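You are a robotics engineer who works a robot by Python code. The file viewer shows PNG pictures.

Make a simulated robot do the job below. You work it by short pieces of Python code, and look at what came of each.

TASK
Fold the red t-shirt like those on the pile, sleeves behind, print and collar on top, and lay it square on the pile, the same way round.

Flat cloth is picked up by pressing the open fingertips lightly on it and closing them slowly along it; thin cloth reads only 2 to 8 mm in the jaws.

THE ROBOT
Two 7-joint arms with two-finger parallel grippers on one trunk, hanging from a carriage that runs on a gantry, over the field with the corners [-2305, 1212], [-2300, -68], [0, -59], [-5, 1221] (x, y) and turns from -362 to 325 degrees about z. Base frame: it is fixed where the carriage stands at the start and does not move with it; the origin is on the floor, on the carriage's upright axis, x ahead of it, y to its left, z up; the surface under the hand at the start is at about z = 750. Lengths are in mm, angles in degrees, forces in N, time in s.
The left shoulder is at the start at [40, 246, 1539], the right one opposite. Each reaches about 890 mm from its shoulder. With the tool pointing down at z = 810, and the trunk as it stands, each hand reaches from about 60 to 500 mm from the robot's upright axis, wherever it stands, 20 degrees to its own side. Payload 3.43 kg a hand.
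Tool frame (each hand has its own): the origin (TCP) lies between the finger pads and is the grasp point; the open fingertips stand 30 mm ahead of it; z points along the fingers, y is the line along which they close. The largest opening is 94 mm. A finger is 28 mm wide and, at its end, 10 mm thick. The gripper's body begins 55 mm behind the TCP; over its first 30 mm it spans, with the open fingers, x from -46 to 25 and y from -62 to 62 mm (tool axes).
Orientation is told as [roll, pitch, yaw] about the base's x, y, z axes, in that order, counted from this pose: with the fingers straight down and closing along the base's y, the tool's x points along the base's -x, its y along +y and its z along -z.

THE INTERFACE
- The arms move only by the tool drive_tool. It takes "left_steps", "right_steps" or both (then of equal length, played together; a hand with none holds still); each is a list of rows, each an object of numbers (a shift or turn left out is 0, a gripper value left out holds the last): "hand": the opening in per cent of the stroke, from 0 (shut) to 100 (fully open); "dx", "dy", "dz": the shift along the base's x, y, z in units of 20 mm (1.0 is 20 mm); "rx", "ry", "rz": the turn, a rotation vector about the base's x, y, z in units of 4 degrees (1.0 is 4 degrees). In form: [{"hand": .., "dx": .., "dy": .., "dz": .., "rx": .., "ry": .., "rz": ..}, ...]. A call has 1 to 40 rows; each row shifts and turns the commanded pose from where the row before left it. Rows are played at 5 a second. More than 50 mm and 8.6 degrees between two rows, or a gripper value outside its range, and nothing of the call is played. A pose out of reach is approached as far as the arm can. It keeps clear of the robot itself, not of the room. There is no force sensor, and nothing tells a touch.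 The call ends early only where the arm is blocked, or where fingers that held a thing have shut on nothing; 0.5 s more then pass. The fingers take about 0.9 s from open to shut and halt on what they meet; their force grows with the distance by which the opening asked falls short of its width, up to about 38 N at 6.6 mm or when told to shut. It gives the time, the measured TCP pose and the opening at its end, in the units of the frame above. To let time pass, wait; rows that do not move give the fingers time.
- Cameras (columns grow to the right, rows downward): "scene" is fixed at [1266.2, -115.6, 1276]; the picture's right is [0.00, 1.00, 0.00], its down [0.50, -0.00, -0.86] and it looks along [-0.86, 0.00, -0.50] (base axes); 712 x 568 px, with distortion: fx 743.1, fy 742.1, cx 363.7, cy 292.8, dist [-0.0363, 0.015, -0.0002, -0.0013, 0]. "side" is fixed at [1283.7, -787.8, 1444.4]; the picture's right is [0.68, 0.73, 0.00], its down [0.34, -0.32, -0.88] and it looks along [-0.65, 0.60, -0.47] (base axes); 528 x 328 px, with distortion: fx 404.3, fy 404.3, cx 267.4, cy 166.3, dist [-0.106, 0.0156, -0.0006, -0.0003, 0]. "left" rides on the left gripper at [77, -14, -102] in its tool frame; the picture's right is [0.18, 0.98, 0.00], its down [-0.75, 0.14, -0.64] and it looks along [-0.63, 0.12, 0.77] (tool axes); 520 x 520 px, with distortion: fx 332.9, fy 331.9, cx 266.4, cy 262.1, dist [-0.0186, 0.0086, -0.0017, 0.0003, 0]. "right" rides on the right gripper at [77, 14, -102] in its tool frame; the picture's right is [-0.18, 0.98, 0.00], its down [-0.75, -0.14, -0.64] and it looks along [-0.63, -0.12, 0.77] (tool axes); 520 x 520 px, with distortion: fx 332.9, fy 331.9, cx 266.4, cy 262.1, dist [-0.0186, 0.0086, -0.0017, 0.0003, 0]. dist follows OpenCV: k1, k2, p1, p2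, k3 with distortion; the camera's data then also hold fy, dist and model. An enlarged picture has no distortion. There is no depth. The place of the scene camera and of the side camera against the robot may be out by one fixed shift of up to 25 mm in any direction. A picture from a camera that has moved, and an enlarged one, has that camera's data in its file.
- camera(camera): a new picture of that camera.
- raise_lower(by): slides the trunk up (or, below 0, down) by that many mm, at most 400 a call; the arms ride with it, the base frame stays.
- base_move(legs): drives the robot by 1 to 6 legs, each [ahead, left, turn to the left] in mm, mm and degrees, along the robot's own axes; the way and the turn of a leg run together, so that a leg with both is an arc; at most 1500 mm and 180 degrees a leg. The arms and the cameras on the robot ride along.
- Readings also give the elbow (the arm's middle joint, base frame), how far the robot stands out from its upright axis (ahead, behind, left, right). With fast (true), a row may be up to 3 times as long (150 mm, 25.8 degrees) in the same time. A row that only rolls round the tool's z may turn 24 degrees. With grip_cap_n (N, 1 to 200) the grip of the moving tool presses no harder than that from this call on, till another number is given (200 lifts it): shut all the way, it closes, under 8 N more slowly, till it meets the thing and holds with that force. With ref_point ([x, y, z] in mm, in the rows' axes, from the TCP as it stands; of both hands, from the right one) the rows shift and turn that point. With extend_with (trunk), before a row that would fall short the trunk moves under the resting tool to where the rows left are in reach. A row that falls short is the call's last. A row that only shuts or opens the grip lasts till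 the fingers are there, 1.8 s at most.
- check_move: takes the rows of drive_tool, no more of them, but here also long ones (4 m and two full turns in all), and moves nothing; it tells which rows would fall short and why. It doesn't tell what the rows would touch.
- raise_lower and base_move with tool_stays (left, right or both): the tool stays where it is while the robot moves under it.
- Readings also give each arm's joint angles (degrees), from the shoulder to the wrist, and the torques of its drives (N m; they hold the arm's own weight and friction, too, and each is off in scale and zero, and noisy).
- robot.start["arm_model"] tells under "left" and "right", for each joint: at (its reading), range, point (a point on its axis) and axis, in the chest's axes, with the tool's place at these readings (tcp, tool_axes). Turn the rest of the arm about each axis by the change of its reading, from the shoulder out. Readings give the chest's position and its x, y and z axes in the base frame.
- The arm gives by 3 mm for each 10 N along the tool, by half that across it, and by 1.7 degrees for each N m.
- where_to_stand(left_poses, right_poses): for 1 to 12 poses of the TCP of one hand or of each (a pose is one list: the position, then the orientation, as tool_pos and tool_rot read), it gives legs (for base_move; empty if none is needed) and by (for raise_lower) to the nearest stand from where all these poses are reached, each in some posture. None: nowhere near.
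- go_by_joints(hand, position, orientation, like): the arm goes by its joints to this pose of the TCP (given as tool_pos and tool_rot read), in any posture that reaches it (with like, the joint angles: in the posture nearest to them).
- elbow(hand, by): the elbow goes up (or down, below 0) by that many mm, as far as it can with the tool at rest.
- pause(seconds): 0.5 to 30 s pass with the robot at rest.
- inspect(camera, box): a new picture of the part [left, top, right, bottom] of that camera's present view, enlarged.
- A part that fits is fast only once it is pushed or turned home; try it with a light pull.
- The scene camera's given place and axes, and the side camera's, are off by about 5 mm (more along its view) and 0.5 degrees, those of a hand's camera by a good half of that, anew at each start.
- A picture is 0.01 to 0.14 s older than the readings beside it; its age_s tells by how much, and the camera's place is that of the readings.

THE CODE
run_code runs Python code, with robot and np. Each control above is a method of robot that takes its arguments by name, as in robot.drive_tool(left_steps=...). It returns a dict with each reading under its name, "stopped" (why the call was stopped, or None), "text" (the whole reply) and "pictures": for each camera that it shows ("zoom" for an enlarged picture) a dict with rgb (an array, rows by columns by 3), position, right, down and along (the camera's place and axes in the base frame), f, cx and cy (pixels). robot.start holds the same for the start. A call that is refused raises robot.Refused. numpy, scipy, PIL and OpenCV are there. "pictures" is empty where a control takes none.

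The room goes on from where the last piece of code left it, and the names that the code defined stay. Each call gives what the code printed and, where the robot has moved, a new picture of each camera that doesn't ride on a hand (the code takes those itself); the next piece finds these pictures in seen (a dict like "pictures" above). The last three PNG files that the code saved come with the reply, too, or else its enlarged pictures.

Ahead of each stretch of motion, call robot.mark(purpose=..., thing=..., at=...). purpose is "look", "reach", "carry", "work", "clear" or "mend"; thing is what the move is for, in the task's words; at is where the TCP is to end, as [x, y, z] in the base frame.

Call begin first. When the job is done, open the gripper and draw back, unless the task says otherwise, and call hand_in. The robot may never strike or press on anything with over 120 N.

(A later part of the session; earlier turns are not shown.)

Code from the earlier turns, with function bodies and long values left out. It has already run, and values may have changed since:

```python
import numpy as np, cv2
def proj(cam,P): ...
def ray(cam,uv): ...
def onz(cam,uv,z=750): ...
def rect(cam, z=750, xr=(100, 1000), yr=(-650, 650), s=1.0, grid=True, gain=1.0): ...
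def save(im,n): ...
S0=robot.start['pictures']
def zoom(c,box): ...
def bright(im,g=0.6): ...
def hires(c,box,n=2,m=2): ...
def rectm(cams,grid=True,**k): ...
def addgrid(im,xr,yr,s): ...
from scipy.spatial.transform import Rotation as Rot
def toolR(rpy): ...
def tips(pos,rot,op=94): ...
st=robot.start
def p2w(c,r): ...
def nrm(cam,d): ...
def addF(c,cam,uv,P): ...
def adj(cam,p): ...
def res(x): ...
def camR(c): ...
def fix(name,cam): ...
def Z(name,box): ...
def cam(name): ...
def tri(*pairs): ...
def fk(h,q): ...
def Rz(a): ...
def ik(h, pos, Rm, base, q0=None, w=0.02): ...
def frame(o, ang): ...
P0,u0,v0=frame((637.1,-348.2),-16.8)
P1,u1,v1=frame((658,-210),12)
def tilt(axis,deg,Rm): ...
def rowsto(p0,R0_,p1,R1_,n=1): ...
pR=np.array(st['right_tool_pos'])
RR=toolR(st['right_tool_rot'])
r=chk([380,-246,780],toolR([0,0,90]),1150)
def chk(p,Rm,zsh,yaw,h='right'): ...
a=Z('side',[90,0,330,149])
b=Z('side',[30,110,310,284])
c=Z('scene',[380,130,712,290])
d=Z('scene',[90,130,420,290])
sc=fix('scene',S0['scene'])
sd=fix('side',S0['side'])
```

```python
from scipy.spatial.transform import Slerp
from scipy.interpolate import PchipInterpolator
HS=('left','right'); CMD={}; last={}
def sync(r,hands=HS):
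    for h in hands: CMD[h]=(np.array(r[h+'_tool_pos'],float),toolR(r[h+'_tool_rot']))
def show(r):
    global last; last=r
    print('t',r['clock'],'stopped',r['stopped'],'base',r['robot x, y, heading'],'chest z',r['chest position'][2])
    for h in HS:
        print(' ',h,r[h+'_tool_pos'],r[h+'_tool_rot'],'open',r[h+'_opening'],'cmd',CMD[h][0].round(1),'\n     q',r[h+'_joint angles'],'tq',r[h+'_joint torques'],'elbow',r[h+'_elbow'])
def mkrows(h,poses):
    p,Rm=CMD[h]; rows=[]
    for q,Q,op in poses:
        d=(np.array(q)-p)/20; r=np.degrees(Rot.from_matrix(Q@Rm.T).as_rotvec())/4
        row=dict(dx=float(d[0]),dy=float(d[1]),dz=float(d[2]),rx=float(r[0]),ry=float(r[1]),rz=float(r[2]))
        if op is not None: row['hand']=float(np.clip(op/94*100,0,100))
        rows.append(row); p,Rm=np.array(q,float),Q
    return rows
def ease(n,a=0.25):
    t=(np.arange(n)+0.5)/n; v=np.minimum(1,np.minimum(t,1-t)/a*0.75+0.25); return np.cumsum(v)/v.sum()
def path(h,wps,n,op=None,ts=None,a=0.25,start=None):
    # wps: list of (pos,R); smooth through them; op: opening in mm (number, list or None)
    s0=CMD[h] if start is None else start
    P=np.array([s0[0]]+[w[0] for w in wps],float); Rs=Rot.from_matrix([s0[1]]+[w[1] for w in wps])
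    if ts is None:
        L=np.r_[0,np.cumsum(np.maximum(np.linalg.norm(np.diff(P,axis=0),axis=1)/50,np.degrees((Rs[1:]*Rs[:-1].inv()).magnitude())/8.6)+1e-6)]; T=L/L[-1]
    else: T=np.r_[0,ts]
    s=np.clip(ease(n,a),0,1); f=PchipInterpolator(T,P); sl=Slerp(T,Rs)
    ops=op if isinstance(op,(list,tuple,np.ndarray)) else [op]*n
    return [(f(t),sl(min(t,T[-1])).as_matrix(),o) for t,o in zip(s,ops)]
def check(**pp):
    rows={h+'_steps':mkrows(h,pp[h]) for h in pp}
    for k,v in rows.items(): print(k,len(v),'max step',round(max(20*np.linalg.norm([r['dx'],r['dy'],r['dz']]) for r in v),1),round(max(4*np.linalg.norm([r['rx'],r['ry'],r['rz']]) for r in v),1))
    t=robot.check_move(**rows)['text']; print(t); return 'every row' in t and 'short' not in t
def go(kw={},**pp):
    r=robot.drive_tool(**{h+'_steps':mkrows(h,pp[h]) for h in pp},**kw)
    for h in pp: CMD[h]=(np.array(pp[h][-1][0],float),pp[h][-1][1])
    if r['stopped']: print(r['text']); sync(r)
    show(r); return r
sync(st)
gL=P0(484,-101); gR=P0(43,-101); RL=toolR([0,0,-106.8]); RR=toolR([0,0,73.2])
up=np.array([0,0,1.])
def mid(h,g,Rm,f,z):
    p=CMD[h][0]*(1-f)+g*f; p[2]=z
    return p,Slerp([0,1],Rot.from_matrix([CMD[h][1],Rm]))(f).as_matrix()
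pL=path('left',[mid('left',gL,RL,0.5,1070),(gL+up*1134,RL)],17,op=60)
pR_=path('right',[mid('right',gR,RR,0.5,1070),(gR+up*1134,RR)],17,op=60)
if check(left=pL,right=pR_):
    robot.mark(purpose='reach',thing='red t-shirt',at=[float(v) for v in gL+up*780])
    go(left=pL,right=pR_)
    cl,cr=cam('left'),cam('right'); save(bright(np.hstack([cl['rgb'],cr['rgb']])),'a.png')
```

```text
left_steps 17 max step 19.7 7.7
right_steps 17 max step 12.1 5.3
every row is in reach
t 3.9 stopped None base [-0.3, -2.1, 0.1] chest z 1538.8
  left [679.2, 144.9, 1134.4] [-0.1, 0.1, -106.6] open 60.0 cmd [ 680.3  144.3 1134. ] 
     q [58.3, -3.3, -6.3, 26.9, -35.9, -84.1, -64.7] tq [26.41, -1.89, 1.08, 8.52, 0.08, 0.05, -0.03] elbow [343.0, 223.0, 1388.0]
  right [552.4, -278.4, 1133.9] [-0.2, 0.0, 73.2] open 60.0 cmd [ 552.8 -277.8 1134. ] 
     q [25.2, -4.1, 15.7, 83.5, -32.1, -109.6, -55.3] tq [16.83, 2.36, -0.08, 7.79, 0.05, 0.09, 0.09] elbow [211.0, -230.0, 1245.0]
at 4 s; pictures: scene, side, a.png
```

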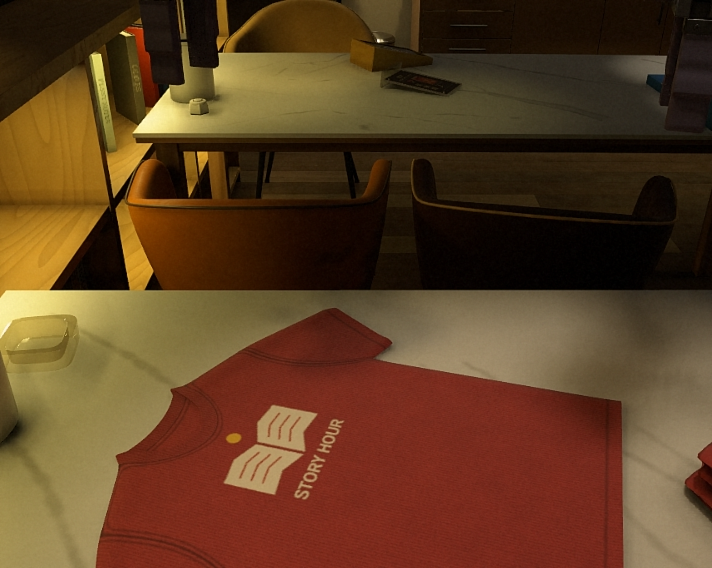

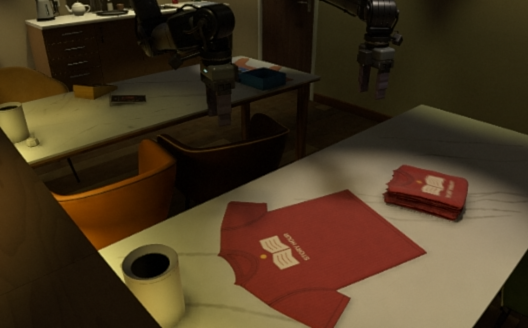

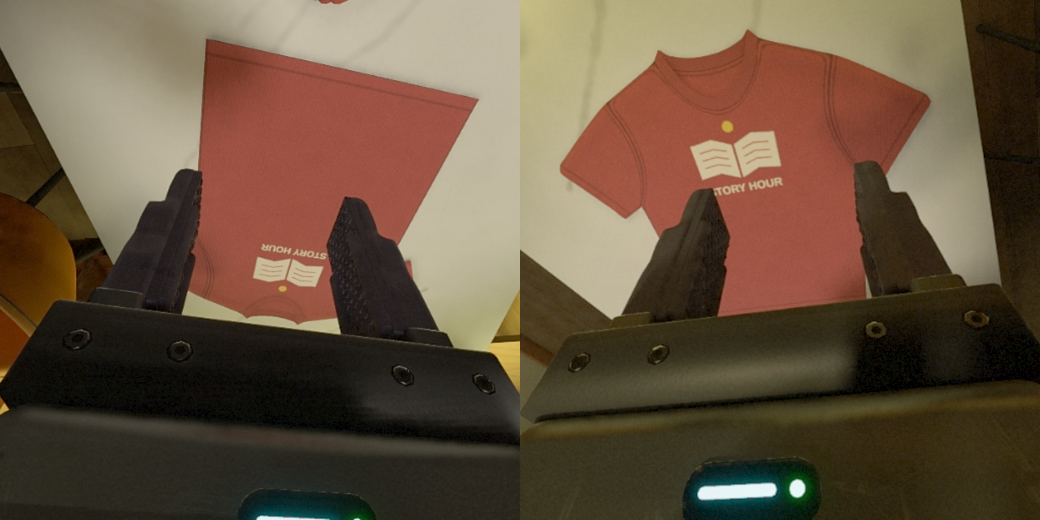

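```python
save(rect(cl,z=752,xr=(300,1000),yr=(-450,300),s=1.2,gain=1.4),'a.png')
def trunk(by,**k):
    r=robot.raise_lower(by=by,**k); sync(r); 
    if r['stopped']: print(r['text'])
    show(r); return r
r=trunk(-320)
cl,cr=cam('left'),cam('right')
def dots(c,pts,col=(0,255,0),g=0.6):
    im=bright(c['rgb'],g).copy()
    for p in proj(c,np.array(pts,float)):
        if abs(p[0])<5000 and abs(p[1])<5000: cv2.circle(im,(int(round(p[0])),int(round(p[1]))),2,col,-1)
    return im
save(np.hstack([dots(cl,tips(gL+up*782,[0,0,-106.8],60)),dots(cr,tips(gR+up*782,[0,0,73.2],60))]),'b.png')
```

```text
t 8.3 stopped None base [-0.3, -2.1, 0.1] chest z 1219.0
  left [680.1, 145.0, 815.1] [0.0, 0.1, -106.5] open 60.0 cmd [680.1 145.  815.1] 
     q [58.3, -3.4, -6.3, 26.9, -35.6, -84.1, -64.9] tq [25.47, -2.01, 0.99, 8.4, 0.09, 0.06, -0.04] elbow [343.0, 223.0, 1068.0]
  right [552.9, -278.6, 815.1] [-0.3, 0.0, 73.1] open 60.0 cmd [ 552.9 -278.6  815.1] 
     q [25.4, -4.3, 16.1, 83.5, -33.0, -109.8, -54.7] tq [15.44, 2.3, -0.16, 7.67, 0.07, 0.03, 0.06] elbow [212.0, -229.0, 926.0]
at 8 s; pictures: scene, side, a.png, b.png
```

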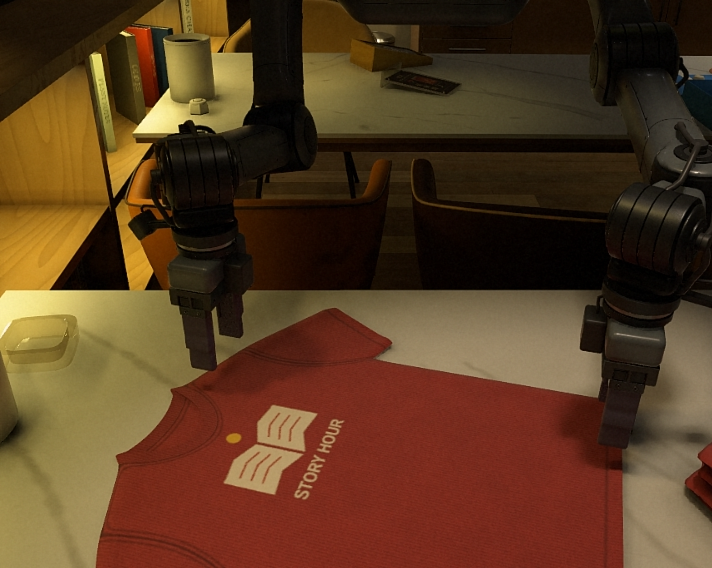

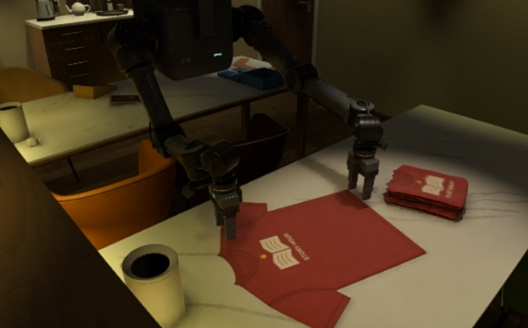

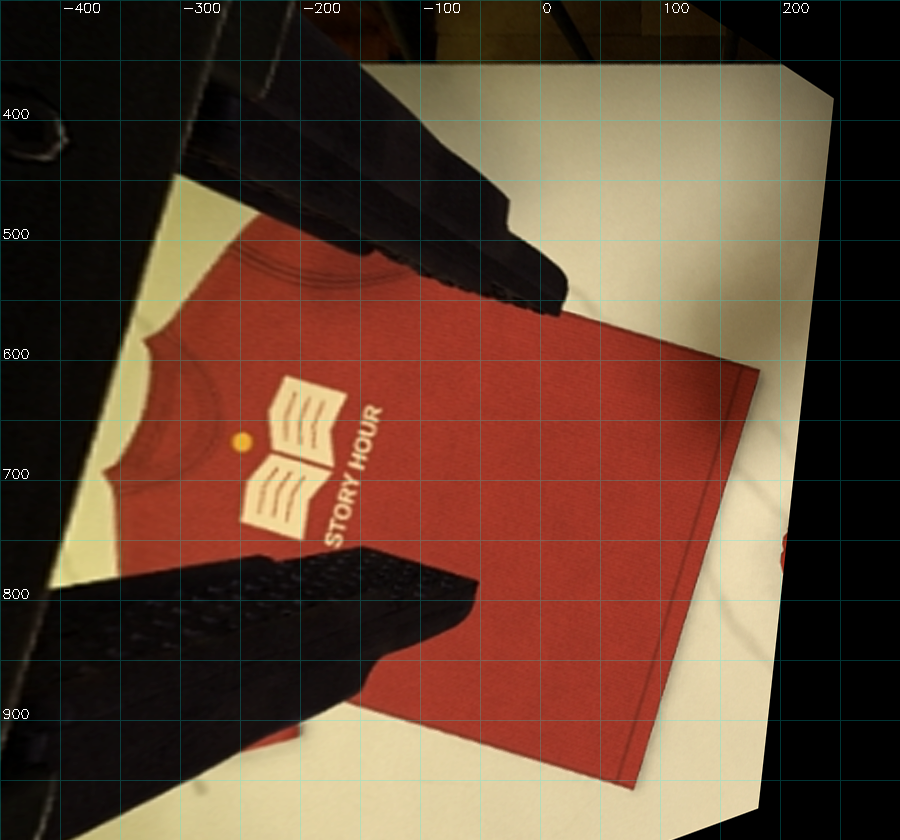

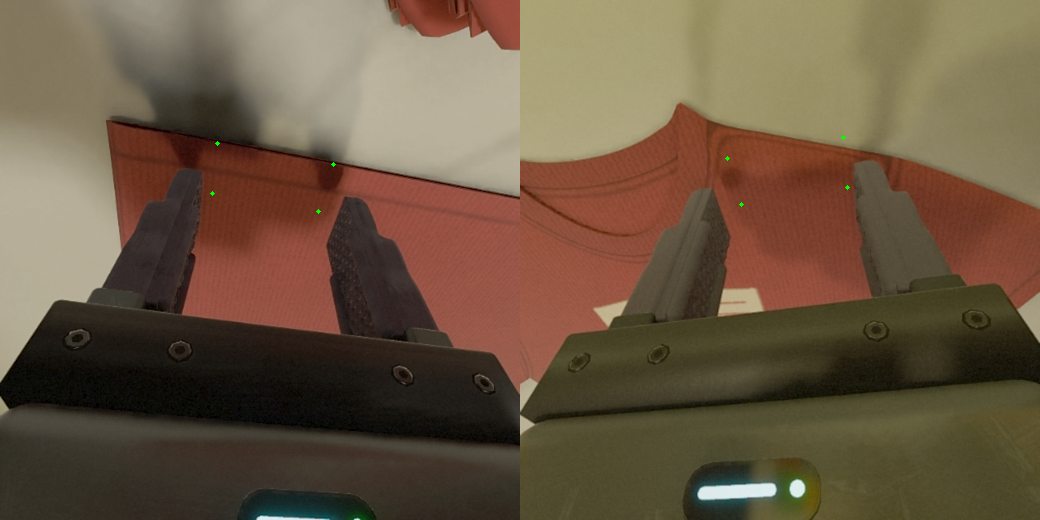

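```python
r=go(left=path('left',[(gL+up*779.5,RL)],5),right=path('right',[(gR+up*779.5,RR)],5))
def hz(box=[130,110,390,300]):
    a,b=Z('left',box),Z('right',box); return a,b,bright(np.hstack([a['rgb'],b['rgb']]))
a,b,im=hz(); save(im,'a.png')
```

```text
t 9.7 stopped None base [-0.3, -2.1, 0.1] chest z 1219.3
  left [681.3, 143.2, 783.0] [0.1, 0.2, -107.1] open 60.0 cmd [680.3 144.3 779.5] 
     q [60.7, -4.3, -9.6, 17.2, -26.4, -76.3, -72.8] tq [21.61, -1.5, 0.74, 5.78, 0.24, 0.43, -0.05] elbow [349.0, 215.0, 1081.0]
  right [554.0, -277.8, 781.5] [0.0, 0.2, 73.1] open 59.9 cmd [ 552.8 -277.8  779.5] 
     q [24.2, -2.2, 14.0, 79.1, -32.8, -104.5, -53.1] tq [13.24, 1.71, 1.27, 6.31, -0.05, 0.06, 0.04] elbow [206.0, -241.0, 923.0]
at 10 s; pictures: scene, side, a.png
```

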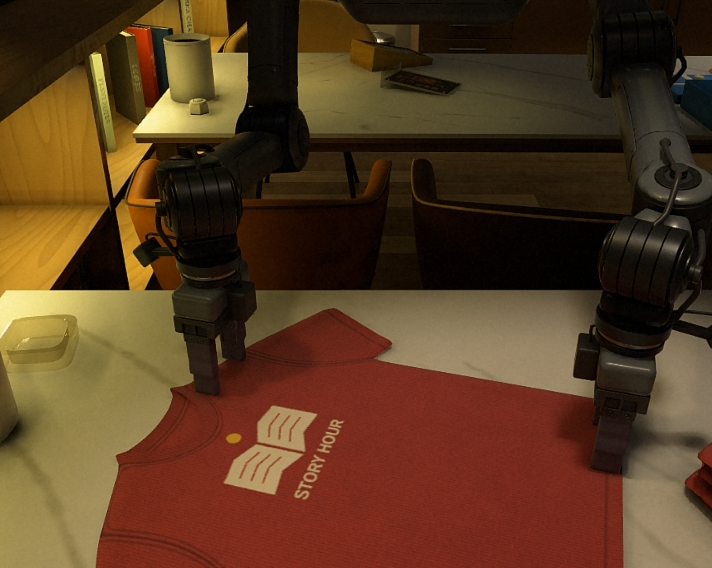

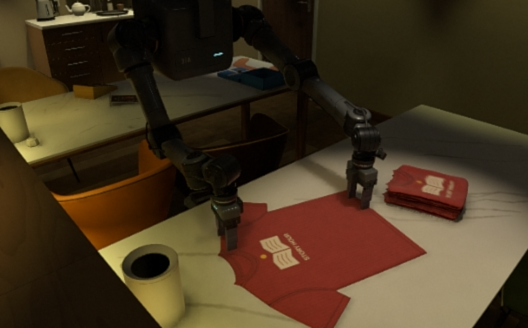

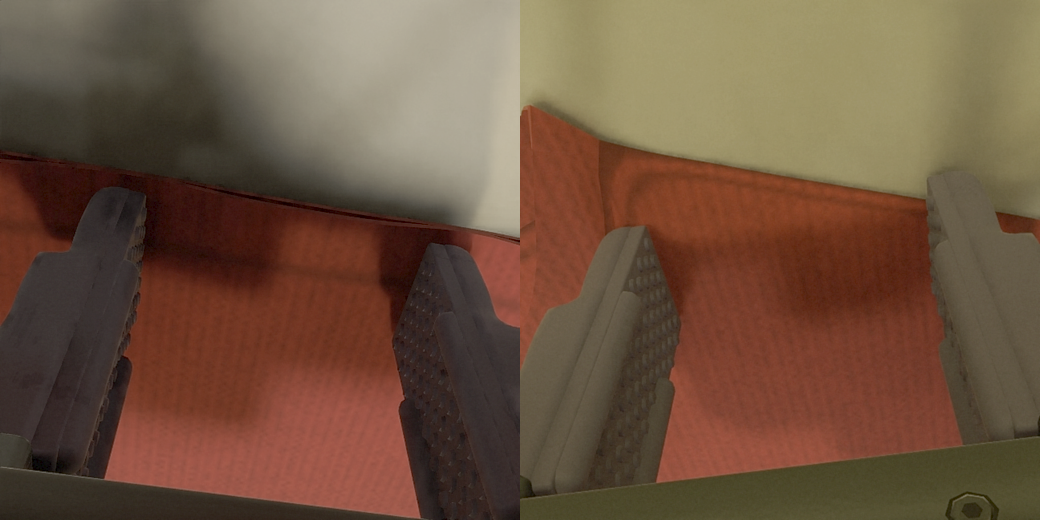

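```python
def hold(h,ops): return [(CMD[h][0],CMD[h][1],o) for o in ops]
ops=[56,52,48,44,40,36,32,28,24,20,16,12,0,0]
r=go(left=hold('left',ops),right=hold('right',ops))
a,b,im=hz([180,120,340,280]); save(im,'a.png')
```

```text
t 19.9 stopped None base [-0.3, -2.1, 0.1] chest z 1219.0
  left [682.7, 143.4, 783.3] [0.1, -0.1, -107.2] open 4.3 cmd [680.3 144.3 779.5] 
     q [61.4, -4.4, -9.3, 15.8, -25.8, -75.7, -73.8] tq [21.39, -0.99, 1.06, 6.04, 0.12, 0.05, 0.01] elbow [351.0, 215.0, 1085.0]
  right [555.1, -278.0, 781.7] [0.2, -0.2, 73.5] open 4.4 cmd [ 552.8 -277.8  779.5] 
     q [24.5, -2.4, 14.5, 78.8, -32.9, -104.6, -53.6] tq [13.07, 2.38, 1.11, 6.07, -0.05, -0.16, 0.1] elbow [207.0, -240.0, 923.0]
at 20 s; pictures: scene, side, a.png
```

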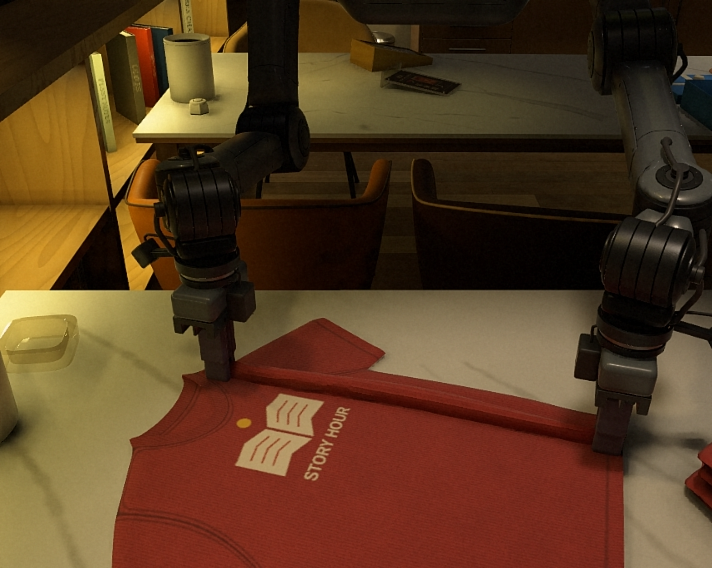

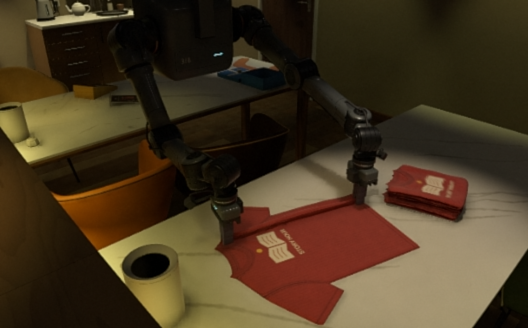

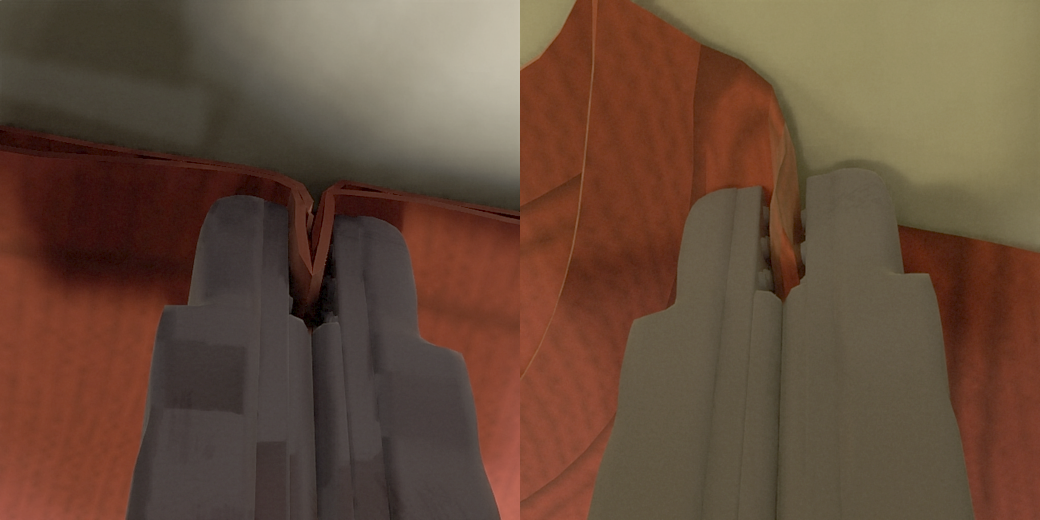

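```python
robot.mark(purpose='work',thing='red t-shirt',at=[float(v) for v in gL+up*1135])
r=trunk(355)
cl,cr=cam('left'),cam('right'); save(bright(np.hstack([cl['rgb'],cr['rgb']])),'a.png')
```

```text
t 24.9 stopped None base [-0.3, -2.1, 0.1] chest z 1572.9
  left [679.3, 143.9, 1133.2] [-0.1, -0.1, -107.1] open 4.3 cmd [ 679.3  143.9 1133.2] 
     q [60.6, -4.3, -9.3, 16.7, -26.0, -76.0, -73.5] tq [26.0, -1.01, 1.67, 8.43, -0.03, -0.12, -0.04] elbow [349.0, 216.0, 1434.0]
  right [552.9, -277.6, 1132.7] [0.5, -0.1, 73.5] open 4.4 cmd [ 552.9 -277.6 1132.7] 
     q [24.2, -2.2, 13.9, 78.8, -31.6, -104.4, -54.6] tq [16.62, 1.91, 0.92, 8.33, -0.06, -0.13, 0.13] elbow [206.0, -241.0, 1276.0]
at 25 s; pictures: scene, side, a.png
```

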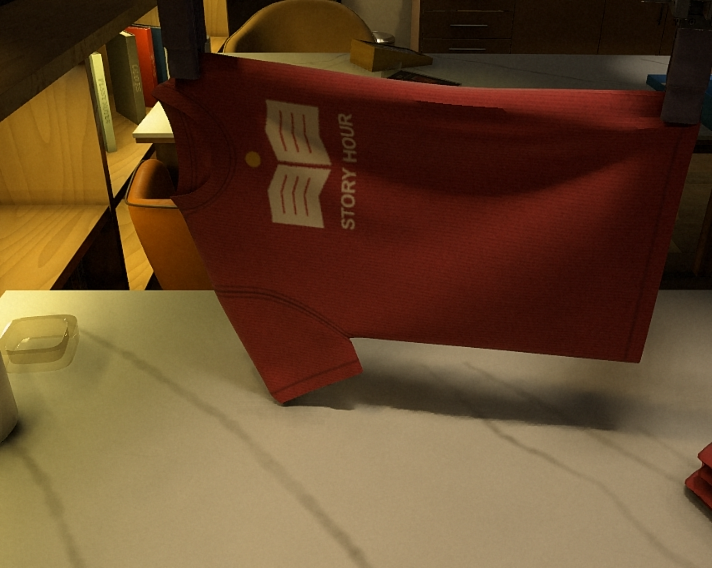

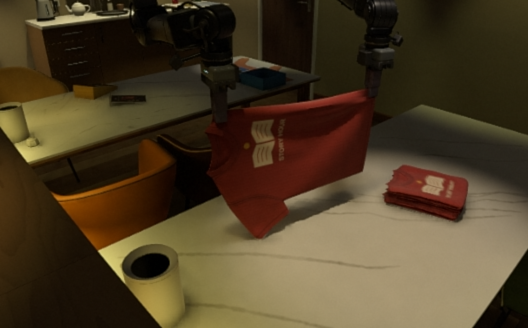

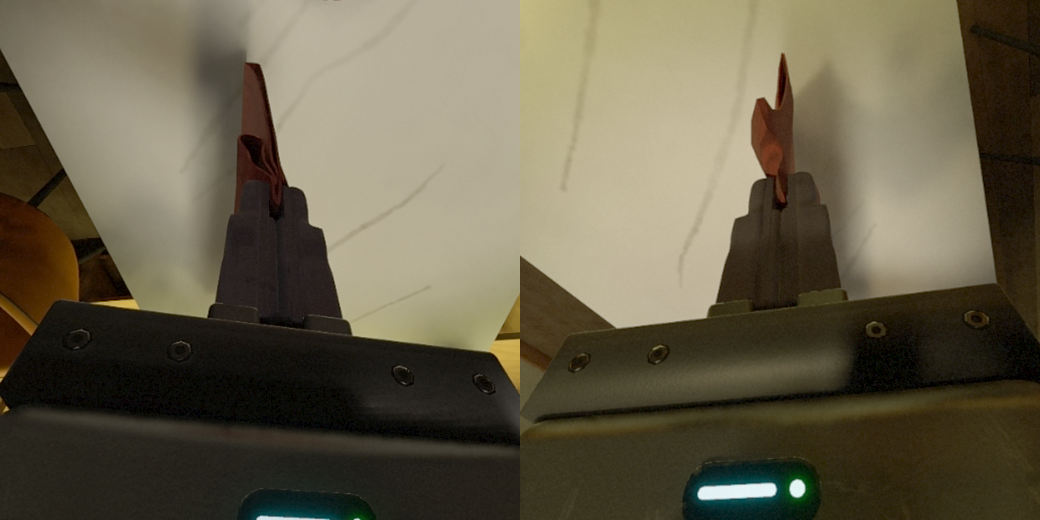

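```python
def base(legs,**k):
    r=robot.base_move(legs=legs,**k); sync(r)
    if r['stopped']: print(r['text'])
    show(r); return r
robot.mark(purpose='work',thing='red t-shirt',at=[float(v) for v in P1(486,73,790)])
r=base([[0,0,12]])
RL1=toolR([0,0,-78]); RR1=toolR([0,0,102])
def tp(p,Rm): return (np.array(p,float)-30*Rm[:,2],Rm)   # fingertip -> TCP
ZT=749.5; uL,uR=486.5,40.5
def lay(h,v,hh,t): return tp(P1(uL if h=='left' else uR,v,ZT+hh),tilt(u1,-t,RL1 if h=='left' else RR1))
pp={h:path(h,[lay(h,-170,380,8),lay(h,-315,368,12)],16,ts=[0.55,1]) for h in HS}
ok=check(**pp)
```

```text
t 26.6 stopped None base [-1.5, 0.9, 12.2] chest z 1573.0
  left [634.6, 282.3, 1133.6] [-0.1, -0.1, -95.3] open 4.3 cmd [ 634.6  282.3 1133.6] 
     q [60.7, -4.3, -9.2, 16.7, -26.1, -76.0, -73.6] tq [25.84, -1.06, 1.58, 8.45, 0.05, -0.03, 0.08] elbow [296.0, 284.0, 1435.0]
  right [598.7, -156.2, 1133.0] [0.4, -0.1, 85.5] open 4.4 cmd [ 598.7 -156.2 1133. ] 
     q [24.2, -2.2, 13.9, 78.8, -31.6, -104.4, -54.5] tq [15.69, 2.24, 0.95, 8.14, -0.06, -0.05, 0.03] elbow [252.0, -192.0, 1276.0]
left_steps 16 max step 36.8 2.7
right_steps 16 max step 25.4 2.6
every row is in reach
at 27 s; pictures: scene, side
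```

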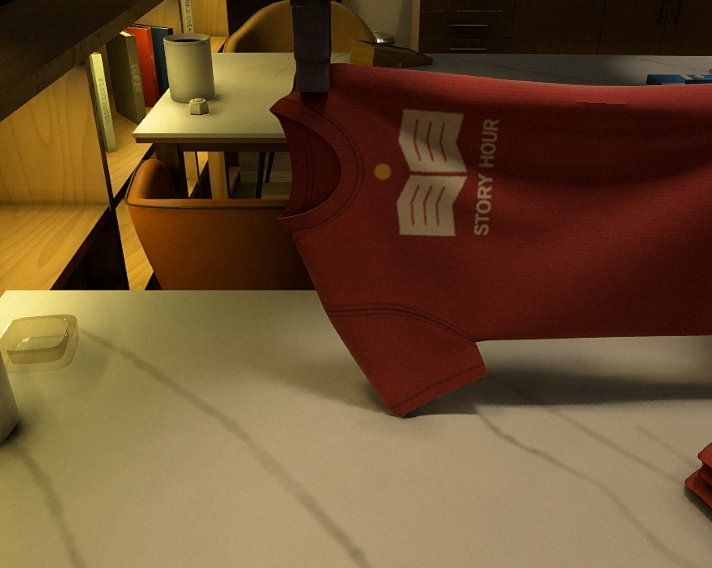

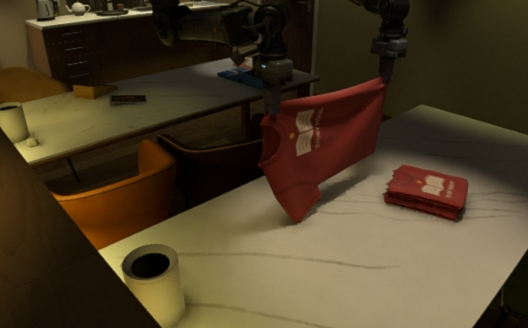

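```python
pp={h:path(h,[lay(h,-170,378,8),lay(h,-300,366,12),lay(h,-320,325,12)],20,ts=[0.45,0.8,1]) for h in HS}
if check(**pp):
    r=go(**pp)
    cl,cr=cam('left'),cam('right'); save(bright(np.hstack([cl['rgb'],cr['rgb']])),'a.png')
```

```text
left_steps 20 max step 35.1 2.6
right_steps 20 max step 28.0 2.5
every row is in reach
t 34.4 stopped None base [-1.4, 0.9, 12.2] chest z 1572.5
  left [237.2, 198.1, 1103.4] [11.9, -0.2, -78.2] open 4.3 cmd [ 237.7  198.  1103.8] 
     q [-22.8, 21.4, -27.9, 129.0, -5.7, -88.8, -49.9] tq [2.9, 1.22, 2.18, 8.94, 0.3, 0.06, 0.03] elbow [-132.0, 336.0, 1266.0]
  right [330.5, -238.0, 1103.8] [-11.8, 0.2, 102.0] open 4.3 cmd [ 330.5 -238.2 1103.8] 
     q [-31.0, -9.9, 9.1, 130.7, 21.2, -86.8, -124.5] tq [-0.29, 0.8, 2.02, 8.69, -0.16, 0.26, 0.04] elbow [-64.0, -211.0, 1270.0]
at 35 s; pictures: scene, side, a.png
```

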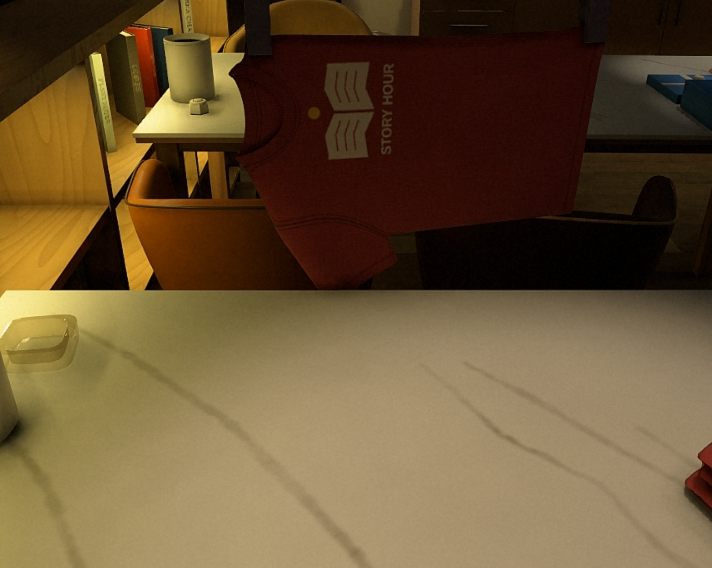

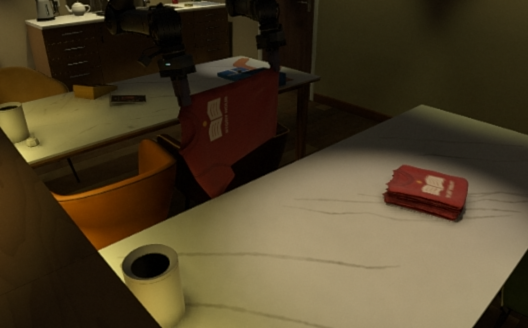

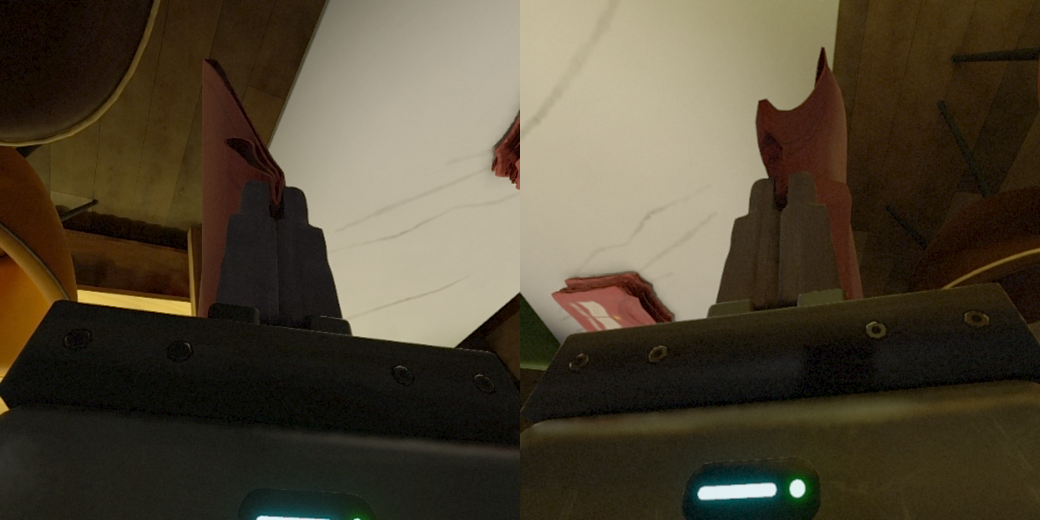

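```python
pp={h:path(h,[lay(h,-260,300,12),lay(h,-62,140,12)],18,ts=[0.22,1]) for h in HS}
if check(**pp):
    r=go(**pp)
    cl,cr=cam('left'),cam('right'); save(bright(np.hstack([cl['rgb'],cr['rgb']])),'a.png')
```

```text
left_steps 18 max step 23.5 0.0
right_steps 18 max step 23.5 0.0
every row is in reach
t 39.3 stopped None base [-1.5, 0.9, 12.2] chest z 1572.5
  left [489.7, 251.4, 918.7] [11.9, -0.3, -78.2] open 4.3 cmd [490.1 251.7 918.8] 
     q [19.9, 1.4, -21.3, 50.7, -8.2, -57.3, -62.4] tq [15.45, -1.45, 2.23, 8.05, 0.35, 0.01, 0.06] elbow [128.0, 276.0, 1264.0]
  right [582.3, -184.6, 918.9] [-11.8, 0.2, 102.0] open 4.3 cmd [ 582.8 -184.6  918.8] 
     q [18.5, -4.8, 17.2, 52.9, 12.5, -57.3, -117.2] tq [13.98, 3.18, 0.67, 7.77, -0.15, 0.43, 0.05] elbow [219.0, -185.0, 1261.0]
at 40 s; pictures: scene, side, a.png
```

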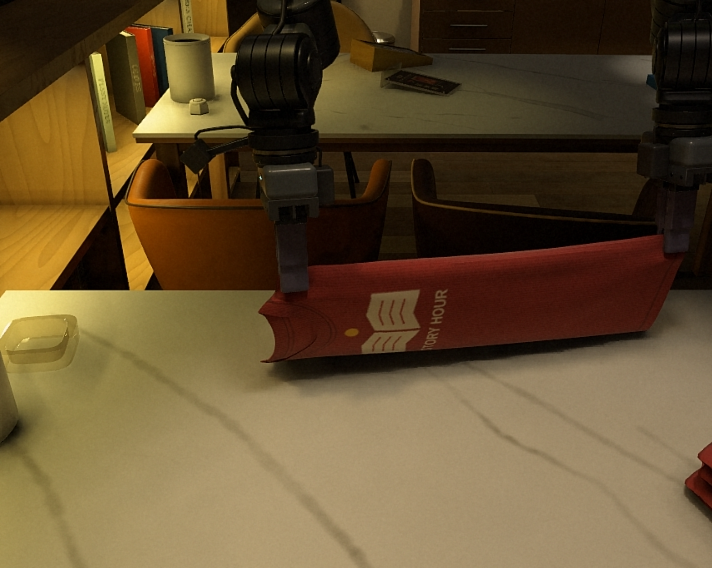

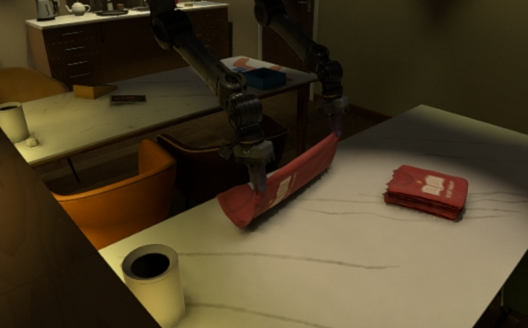

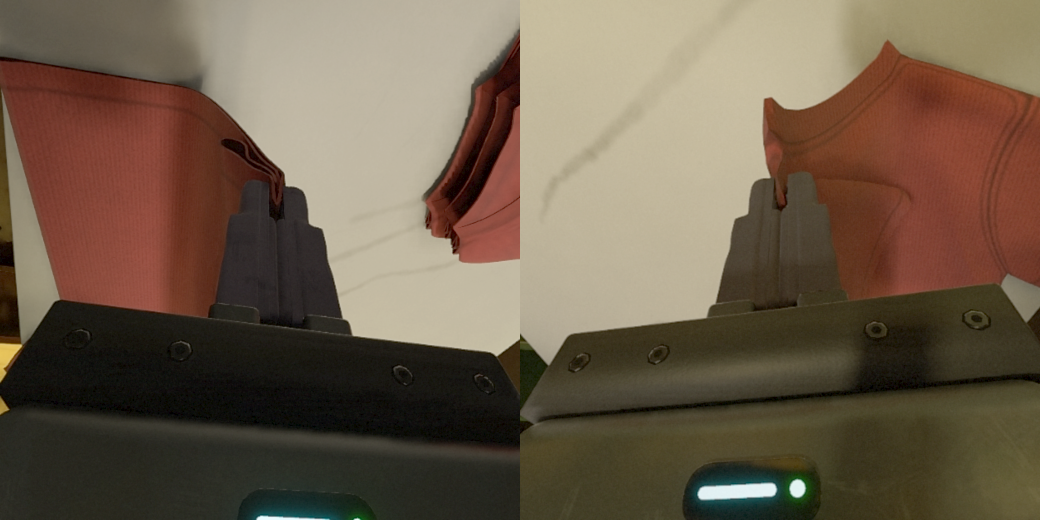

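```python
for zs_ in (1260,1240,1220):
    for h in HS:
        print(zs_,h,ik(h,*CMD[h],(-1.5,0.9,12.2,zs_),last[h+'_joint angles']),ik(h,*lay(h,73,8,0),(-1.5,0.9,12.2,zs_),last[h+'_joint angles']))
save(np.hstack([rect(cl,z=752,xr=(300,800),yr=(-300,400),s=1,gain=1.4),rect(cr,z=752,xr=(300,800),yr=(-300,400),s=1,gain=1.4)]),'a.png')
```

```text
1260 left (array([  18.,   -4.,  -11.,  102.,   -8., -109.,  -71.]), np.float64(0.0), np.float64(0.0), array([125., 251., 949.])) (array([ 59.,  -8.,  -6.,  13.,  -3., -72., -78.]), np.float64(0.1), np.float64(0.0), array([ 293.,  267., 1116.]))
1260 right (array([  17.,    4.,    3.,  104.,   11., -109., -104.]), np.float64(0.0), np.float64(0.0), array([ 221., -229.,  946.])) (array([  54.,    2.,    5.,   24.,   13.,  -78., -107.]), np.float64(0.0), np.float64(0.0), array([ 377., -186., 1084.]))
1240 left (array([  20.,   -4.,  -11.,  103.,   -7., -112.,  -72.]), np.float64(0.0), np.float64(0.0), array([133., 250., 933.])) (array([ 54.,  -6.,  -7.,  26., -11., -80., -71.]), np.float64(0.0), np.float64(0.0), array([ 278.,  272., 1068.]))
1240 right (array([  19.,    4.,    3.,  105.,   10., -112., -103.]), np.float64(0.0), np.float64(0.0), array([ 230., -229.,  930.])) (array([  51.,    2.,    4.,   32.,   15.,  -83., -109.]), np.float64(0.0), np.float64(0.0), array([ 370., -186., 1052.]))
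1220 left (array([  22.,   -3.,  -14.,  104.,   -0., -114.,  -76.]), np.float64(0.7), np.float64(0.3), array([140., 260., 917.])) (array([ 52.,  -6.,  -6.,  33., -12., -85., -70.]), np.float64(0.0), np.float64(0.0), array([ 272.,  272., 1038.]))
1220 right (array([  20.,    1.,    8.,  106.,    0., -114.,  -98.]), np.float64(1.5), np.float64(0.7), array([ 234., -212.,  913.])) (array([  50.,    2.,    3.,   37.,   16.,  -87., -110.]), np.float64(0.0), np.float64(0.0), array([ 366., -187., 1026.]))
at 40 s; pictures: a.png
```

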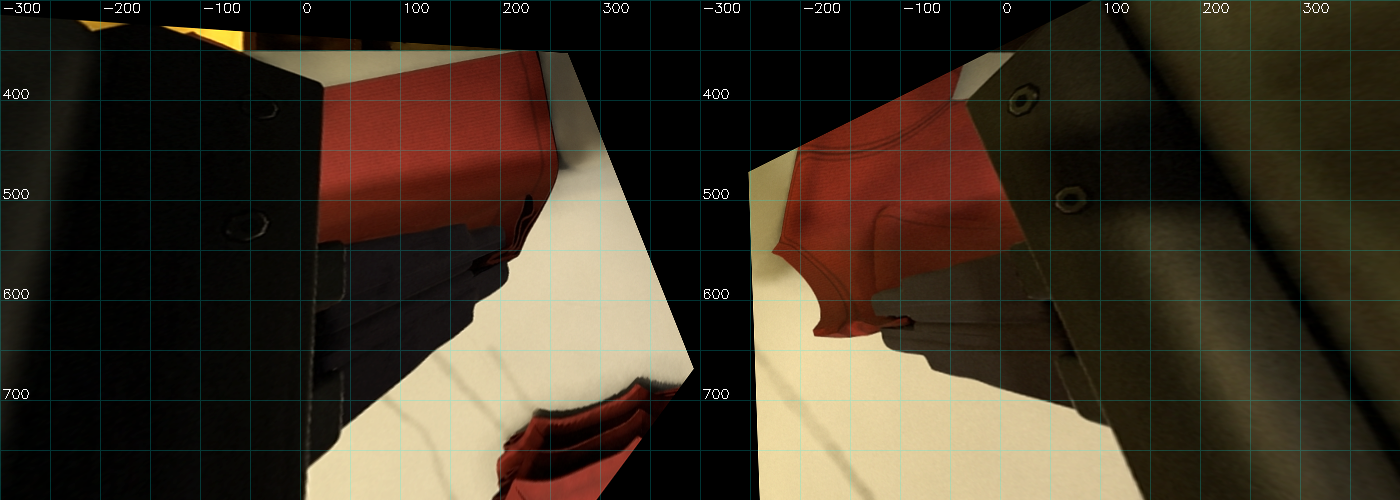

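```python
r=trunk(-334,tool_stays='both')
pp={h:path(h,[lay(h,20,50,7),lay(h,52,16,2),lay(h,73,8,0)],13,ts=[0.55,0.82,1]) for h in HS}
if check(**pp):
    r=go(**pp)
    cl,cr=cam('left'),cam('right'); save(bright(np.hstack([cl['rgb'],cr['rgb']])),'a.png')
    def top(z=752,xr=(320,820),yr=(-330,380),s=1.6,n='top.png',src='side'):
        if src=='side': cs=[fix('side',c) for c in hires('side',[190,140,430,300],3,2)]
        else: cs=[fix('scene',c) for c in hires('scene',[150,270,712,520],3,2)]
        im=rectm(cs,z=z,xr=xr,yr=yr,s=s,gain=1.6); save(im,n); return im
    top()
```

```text
t 45.0 stopped None base [-1.5, 0.9, 12.2] chest z 1239.5
  left [490.2, 251.0, 919.4] [12.0, 0.0, -78.0] open 4.3 cmd [490.2 251.  919.4] 
     q [19.6, -6.7, -7.4, 103.1, -15.1, -112.2, -67.8] tq [15.94, -3.0, -0.09, 7.87, 0.08, 0.27, 0.08] elbow [135.0, 236.0, 933.0]
  right [582.8, -184.5, 919.4] [-11.9, 0.1, 101.9] open 4.3 cmd [ 582.8 -184.5  919.4] 
     q [19.3, 9.4, -3.5, 104.4, 25.2, -113.2, -110.9] tq [13.96, 4.12, 3.74, 7.01, -0.08, 0.39, 0.03] elbow [238.0, -256.0, 934.0]
left_steps 13 max step 21.8 1.8
right_steps 13 max step 21.8 1.8
every row is in reach
t 48.5 stopped None base [-1.5, 0.9, 12.2] chest z 1239.5
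  left [628.7, 281.4, 787.8] [0.3, 0.0, -78.2] open 4.3 cmd [628.3 281.  787.5] 
     q [52.7, -5.8, -6.5, 28.9, -10.7, -81.3, -71.1] tq [23.13, -1.0, 1.0, 7.77, 0.26, 0.11, -0.04] elbow [276.0, 272.0, 1060.0]
  right [720.8, -155.1, 787.7] [-0.3, 0.0, 102.0] open 4.4 cmd [ 721.  -155.2  787.5] 
     q [50.5, 2.0, 3.9, 33.3, 14.8, -83.3, -108.6] tq [21.19, 3.1, 1.51, 8.05, 0.14, 0.2, 0.05] elbow [368.0, -187.0, 1048.0]
at 48 s; pictures: scene, side, a.png, top.png
```

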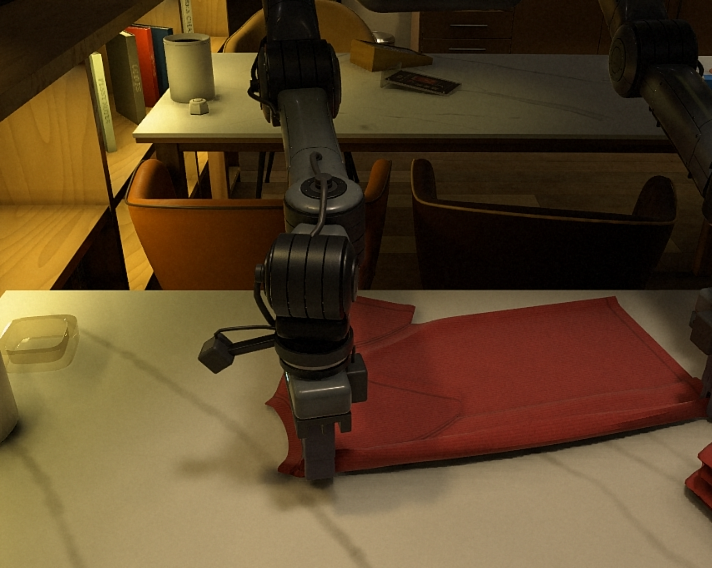

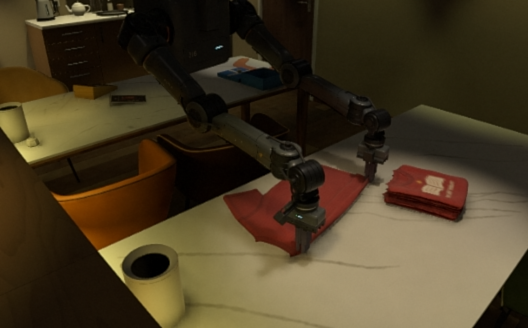

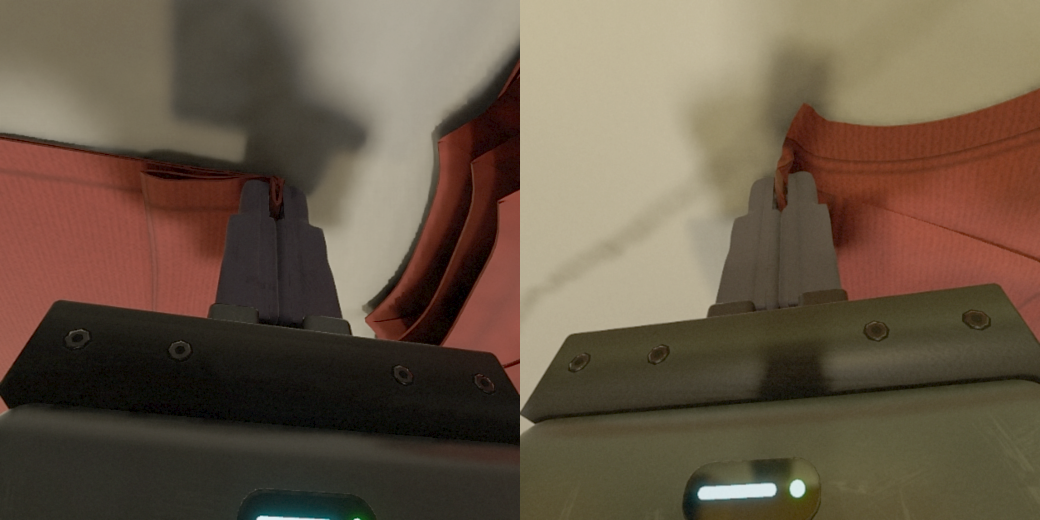

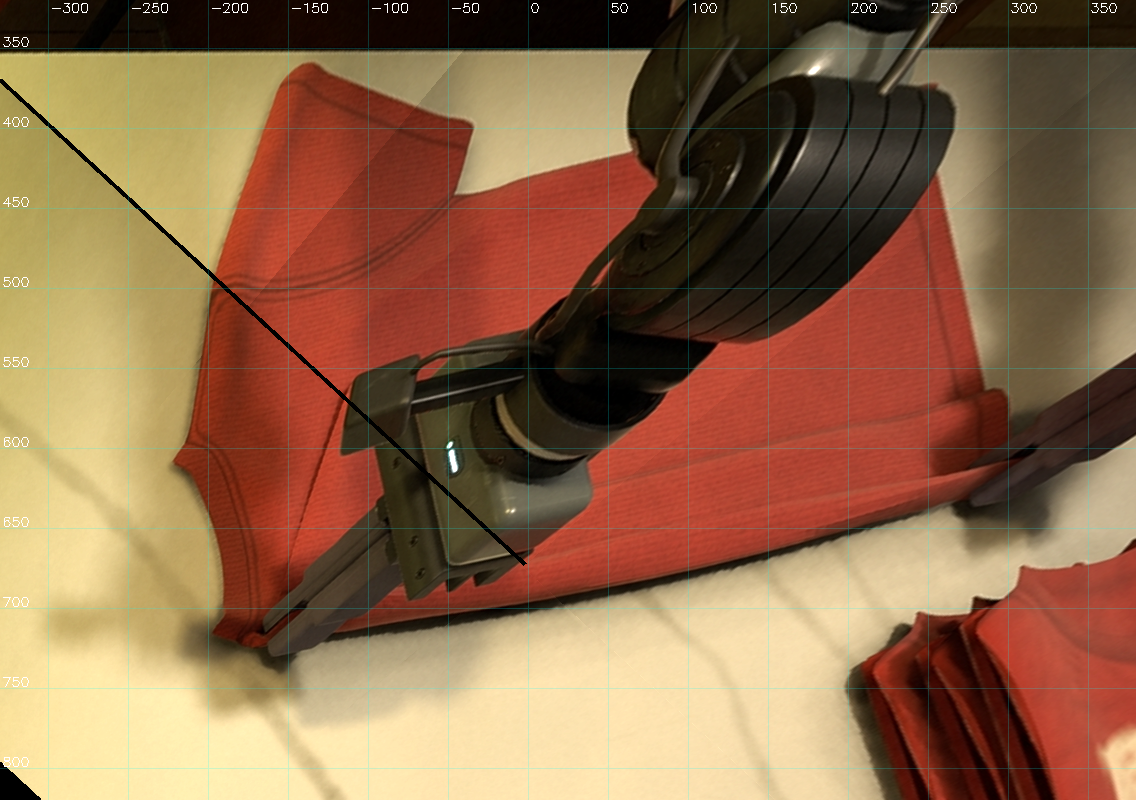

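```python
def uv(p,P=P1): 
    d=np.atleast_2d(p)[:,:2]-P(0,0)[:2]; return np.c_[d@(P(1,0)-P(0,0))[:2],d@(P(0,1)-P(0,0))[:2]].round(1)
sc=cam('scene'); print('hem corner',uv(onz(sc,[[615,297]],753)),'cuff corner',uv(onz(sc,[[415,306]],755)))
robot.mark(purpose='clear',thing='red t-shirt',at=[float(v) for v in P1(uL,85,825)])
pp={}
for h in HS:
    p,Rm=CMD[h]
    pp[h]=[(p+v1*1,Rm,38),(p+v1*3+up*1,Rm,38),(p+v1*7+up*2,Rm,38),(p+v1*11+up*5,Rm,40),(p+v1*12+up*16,Rm,40),(p+v1*10+up*34,Rm,40),(p+v1*2+up*48,Rm,40)]
g2={'left':P1(486,-156),'right':P1(131,-240)}; R1={'left':RL1,'right':RR1}
p2={h:path(h,[(P1(uv(g2[h])[0,0],-60,832),R1[h]),(g2[h]+up*812,R1[h])],11,op=40,start=pp[h][-1][:2]) for h in HS}
if check(**{h:pp[h]+p2[h] for h in HS}):
    r=go(**pp)
    robot.mark(purpose='reach',thing='red t-shirt, near sleeve and hem corner',at=[float(v) for v in g2['right']+up*780])
    r=go(**p2)
    cl,cr=cam('left'),cam('right')
    save(np.hstack([dots(cl,tips(g2['left']+up*782,[0,0,-78],40)),dots(cr,tips(g2['right']+up*782,[0,0,102],40))]),'a.png')
    top(src='scene');
```

```text
hem corner [[ 505.6 -183.6]] cuff corner [[ 221.7 -214.9]]
left_steps 18 max step 26.0 0.0
right_steps 18 max step 38.1 0.0
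every row is in reach
t 50.3 stopped None base [-1.5, 0.9, 12.2] chest z 1239.5
  left [629.7, 281.8, 834.9] [-0.1, 0.1, -78.1] open 40.0 cmd [630.2 281.5 835.5] 
     q [51.3, -5.8, -4.5, 39.0, -14.9, -90.6, -68.0] tq [24.88, -2.98, 0.82, 8.66, 0.12, 0.07, -0.02] elbow [271.0, 272.0, 1053.0]
  right [722.4, -155.1, 835.0] [-0.2, 0.0, 102.0] open 40.3 cmd [ 722.9 -154.8  835.5] 
     q [49.2, 2.6, 1.5, 43.0, 16.2, -92.1, -109.1] tq [22.74, 2.78, 1.94, 8.09, -0.13, 0.12, 0.14] elbow [364.0, -190.0, 1042.0]
t 52.9 stopped None base [-1.5, 0.9, 12.2] chest z 1237.9
  left [404.4, 233.4, 811.6] [0.2, 0.0, -78.1] open 40.0 cmd [404.4 232.9 812. ] 
     q [5.3, -7.4, -6.0, 103.8, -19.4, -110.9, -65.2] tq [11.42, -4.69, -0.88, 8.65, 0.03, -0.1, 0.01] elbow [58.0, 216.0, 907.0]
  right [395.1, -132.4, 811.0] [-0.3, 0.0, 102.0] open 40.3 cmd [ 396.  -131.8  812. ] 
     q [-4.8, 16.4, -22.7, 120.2, 35.4, -112.9, -98.4] tq [6.79, 2.65, 4.02, 8.0, -0.15, -0.06, 0.13] elbow [109.0, -315.0, 908.0]
at 53 s; pictures: scene, side, a.png, top.png
```

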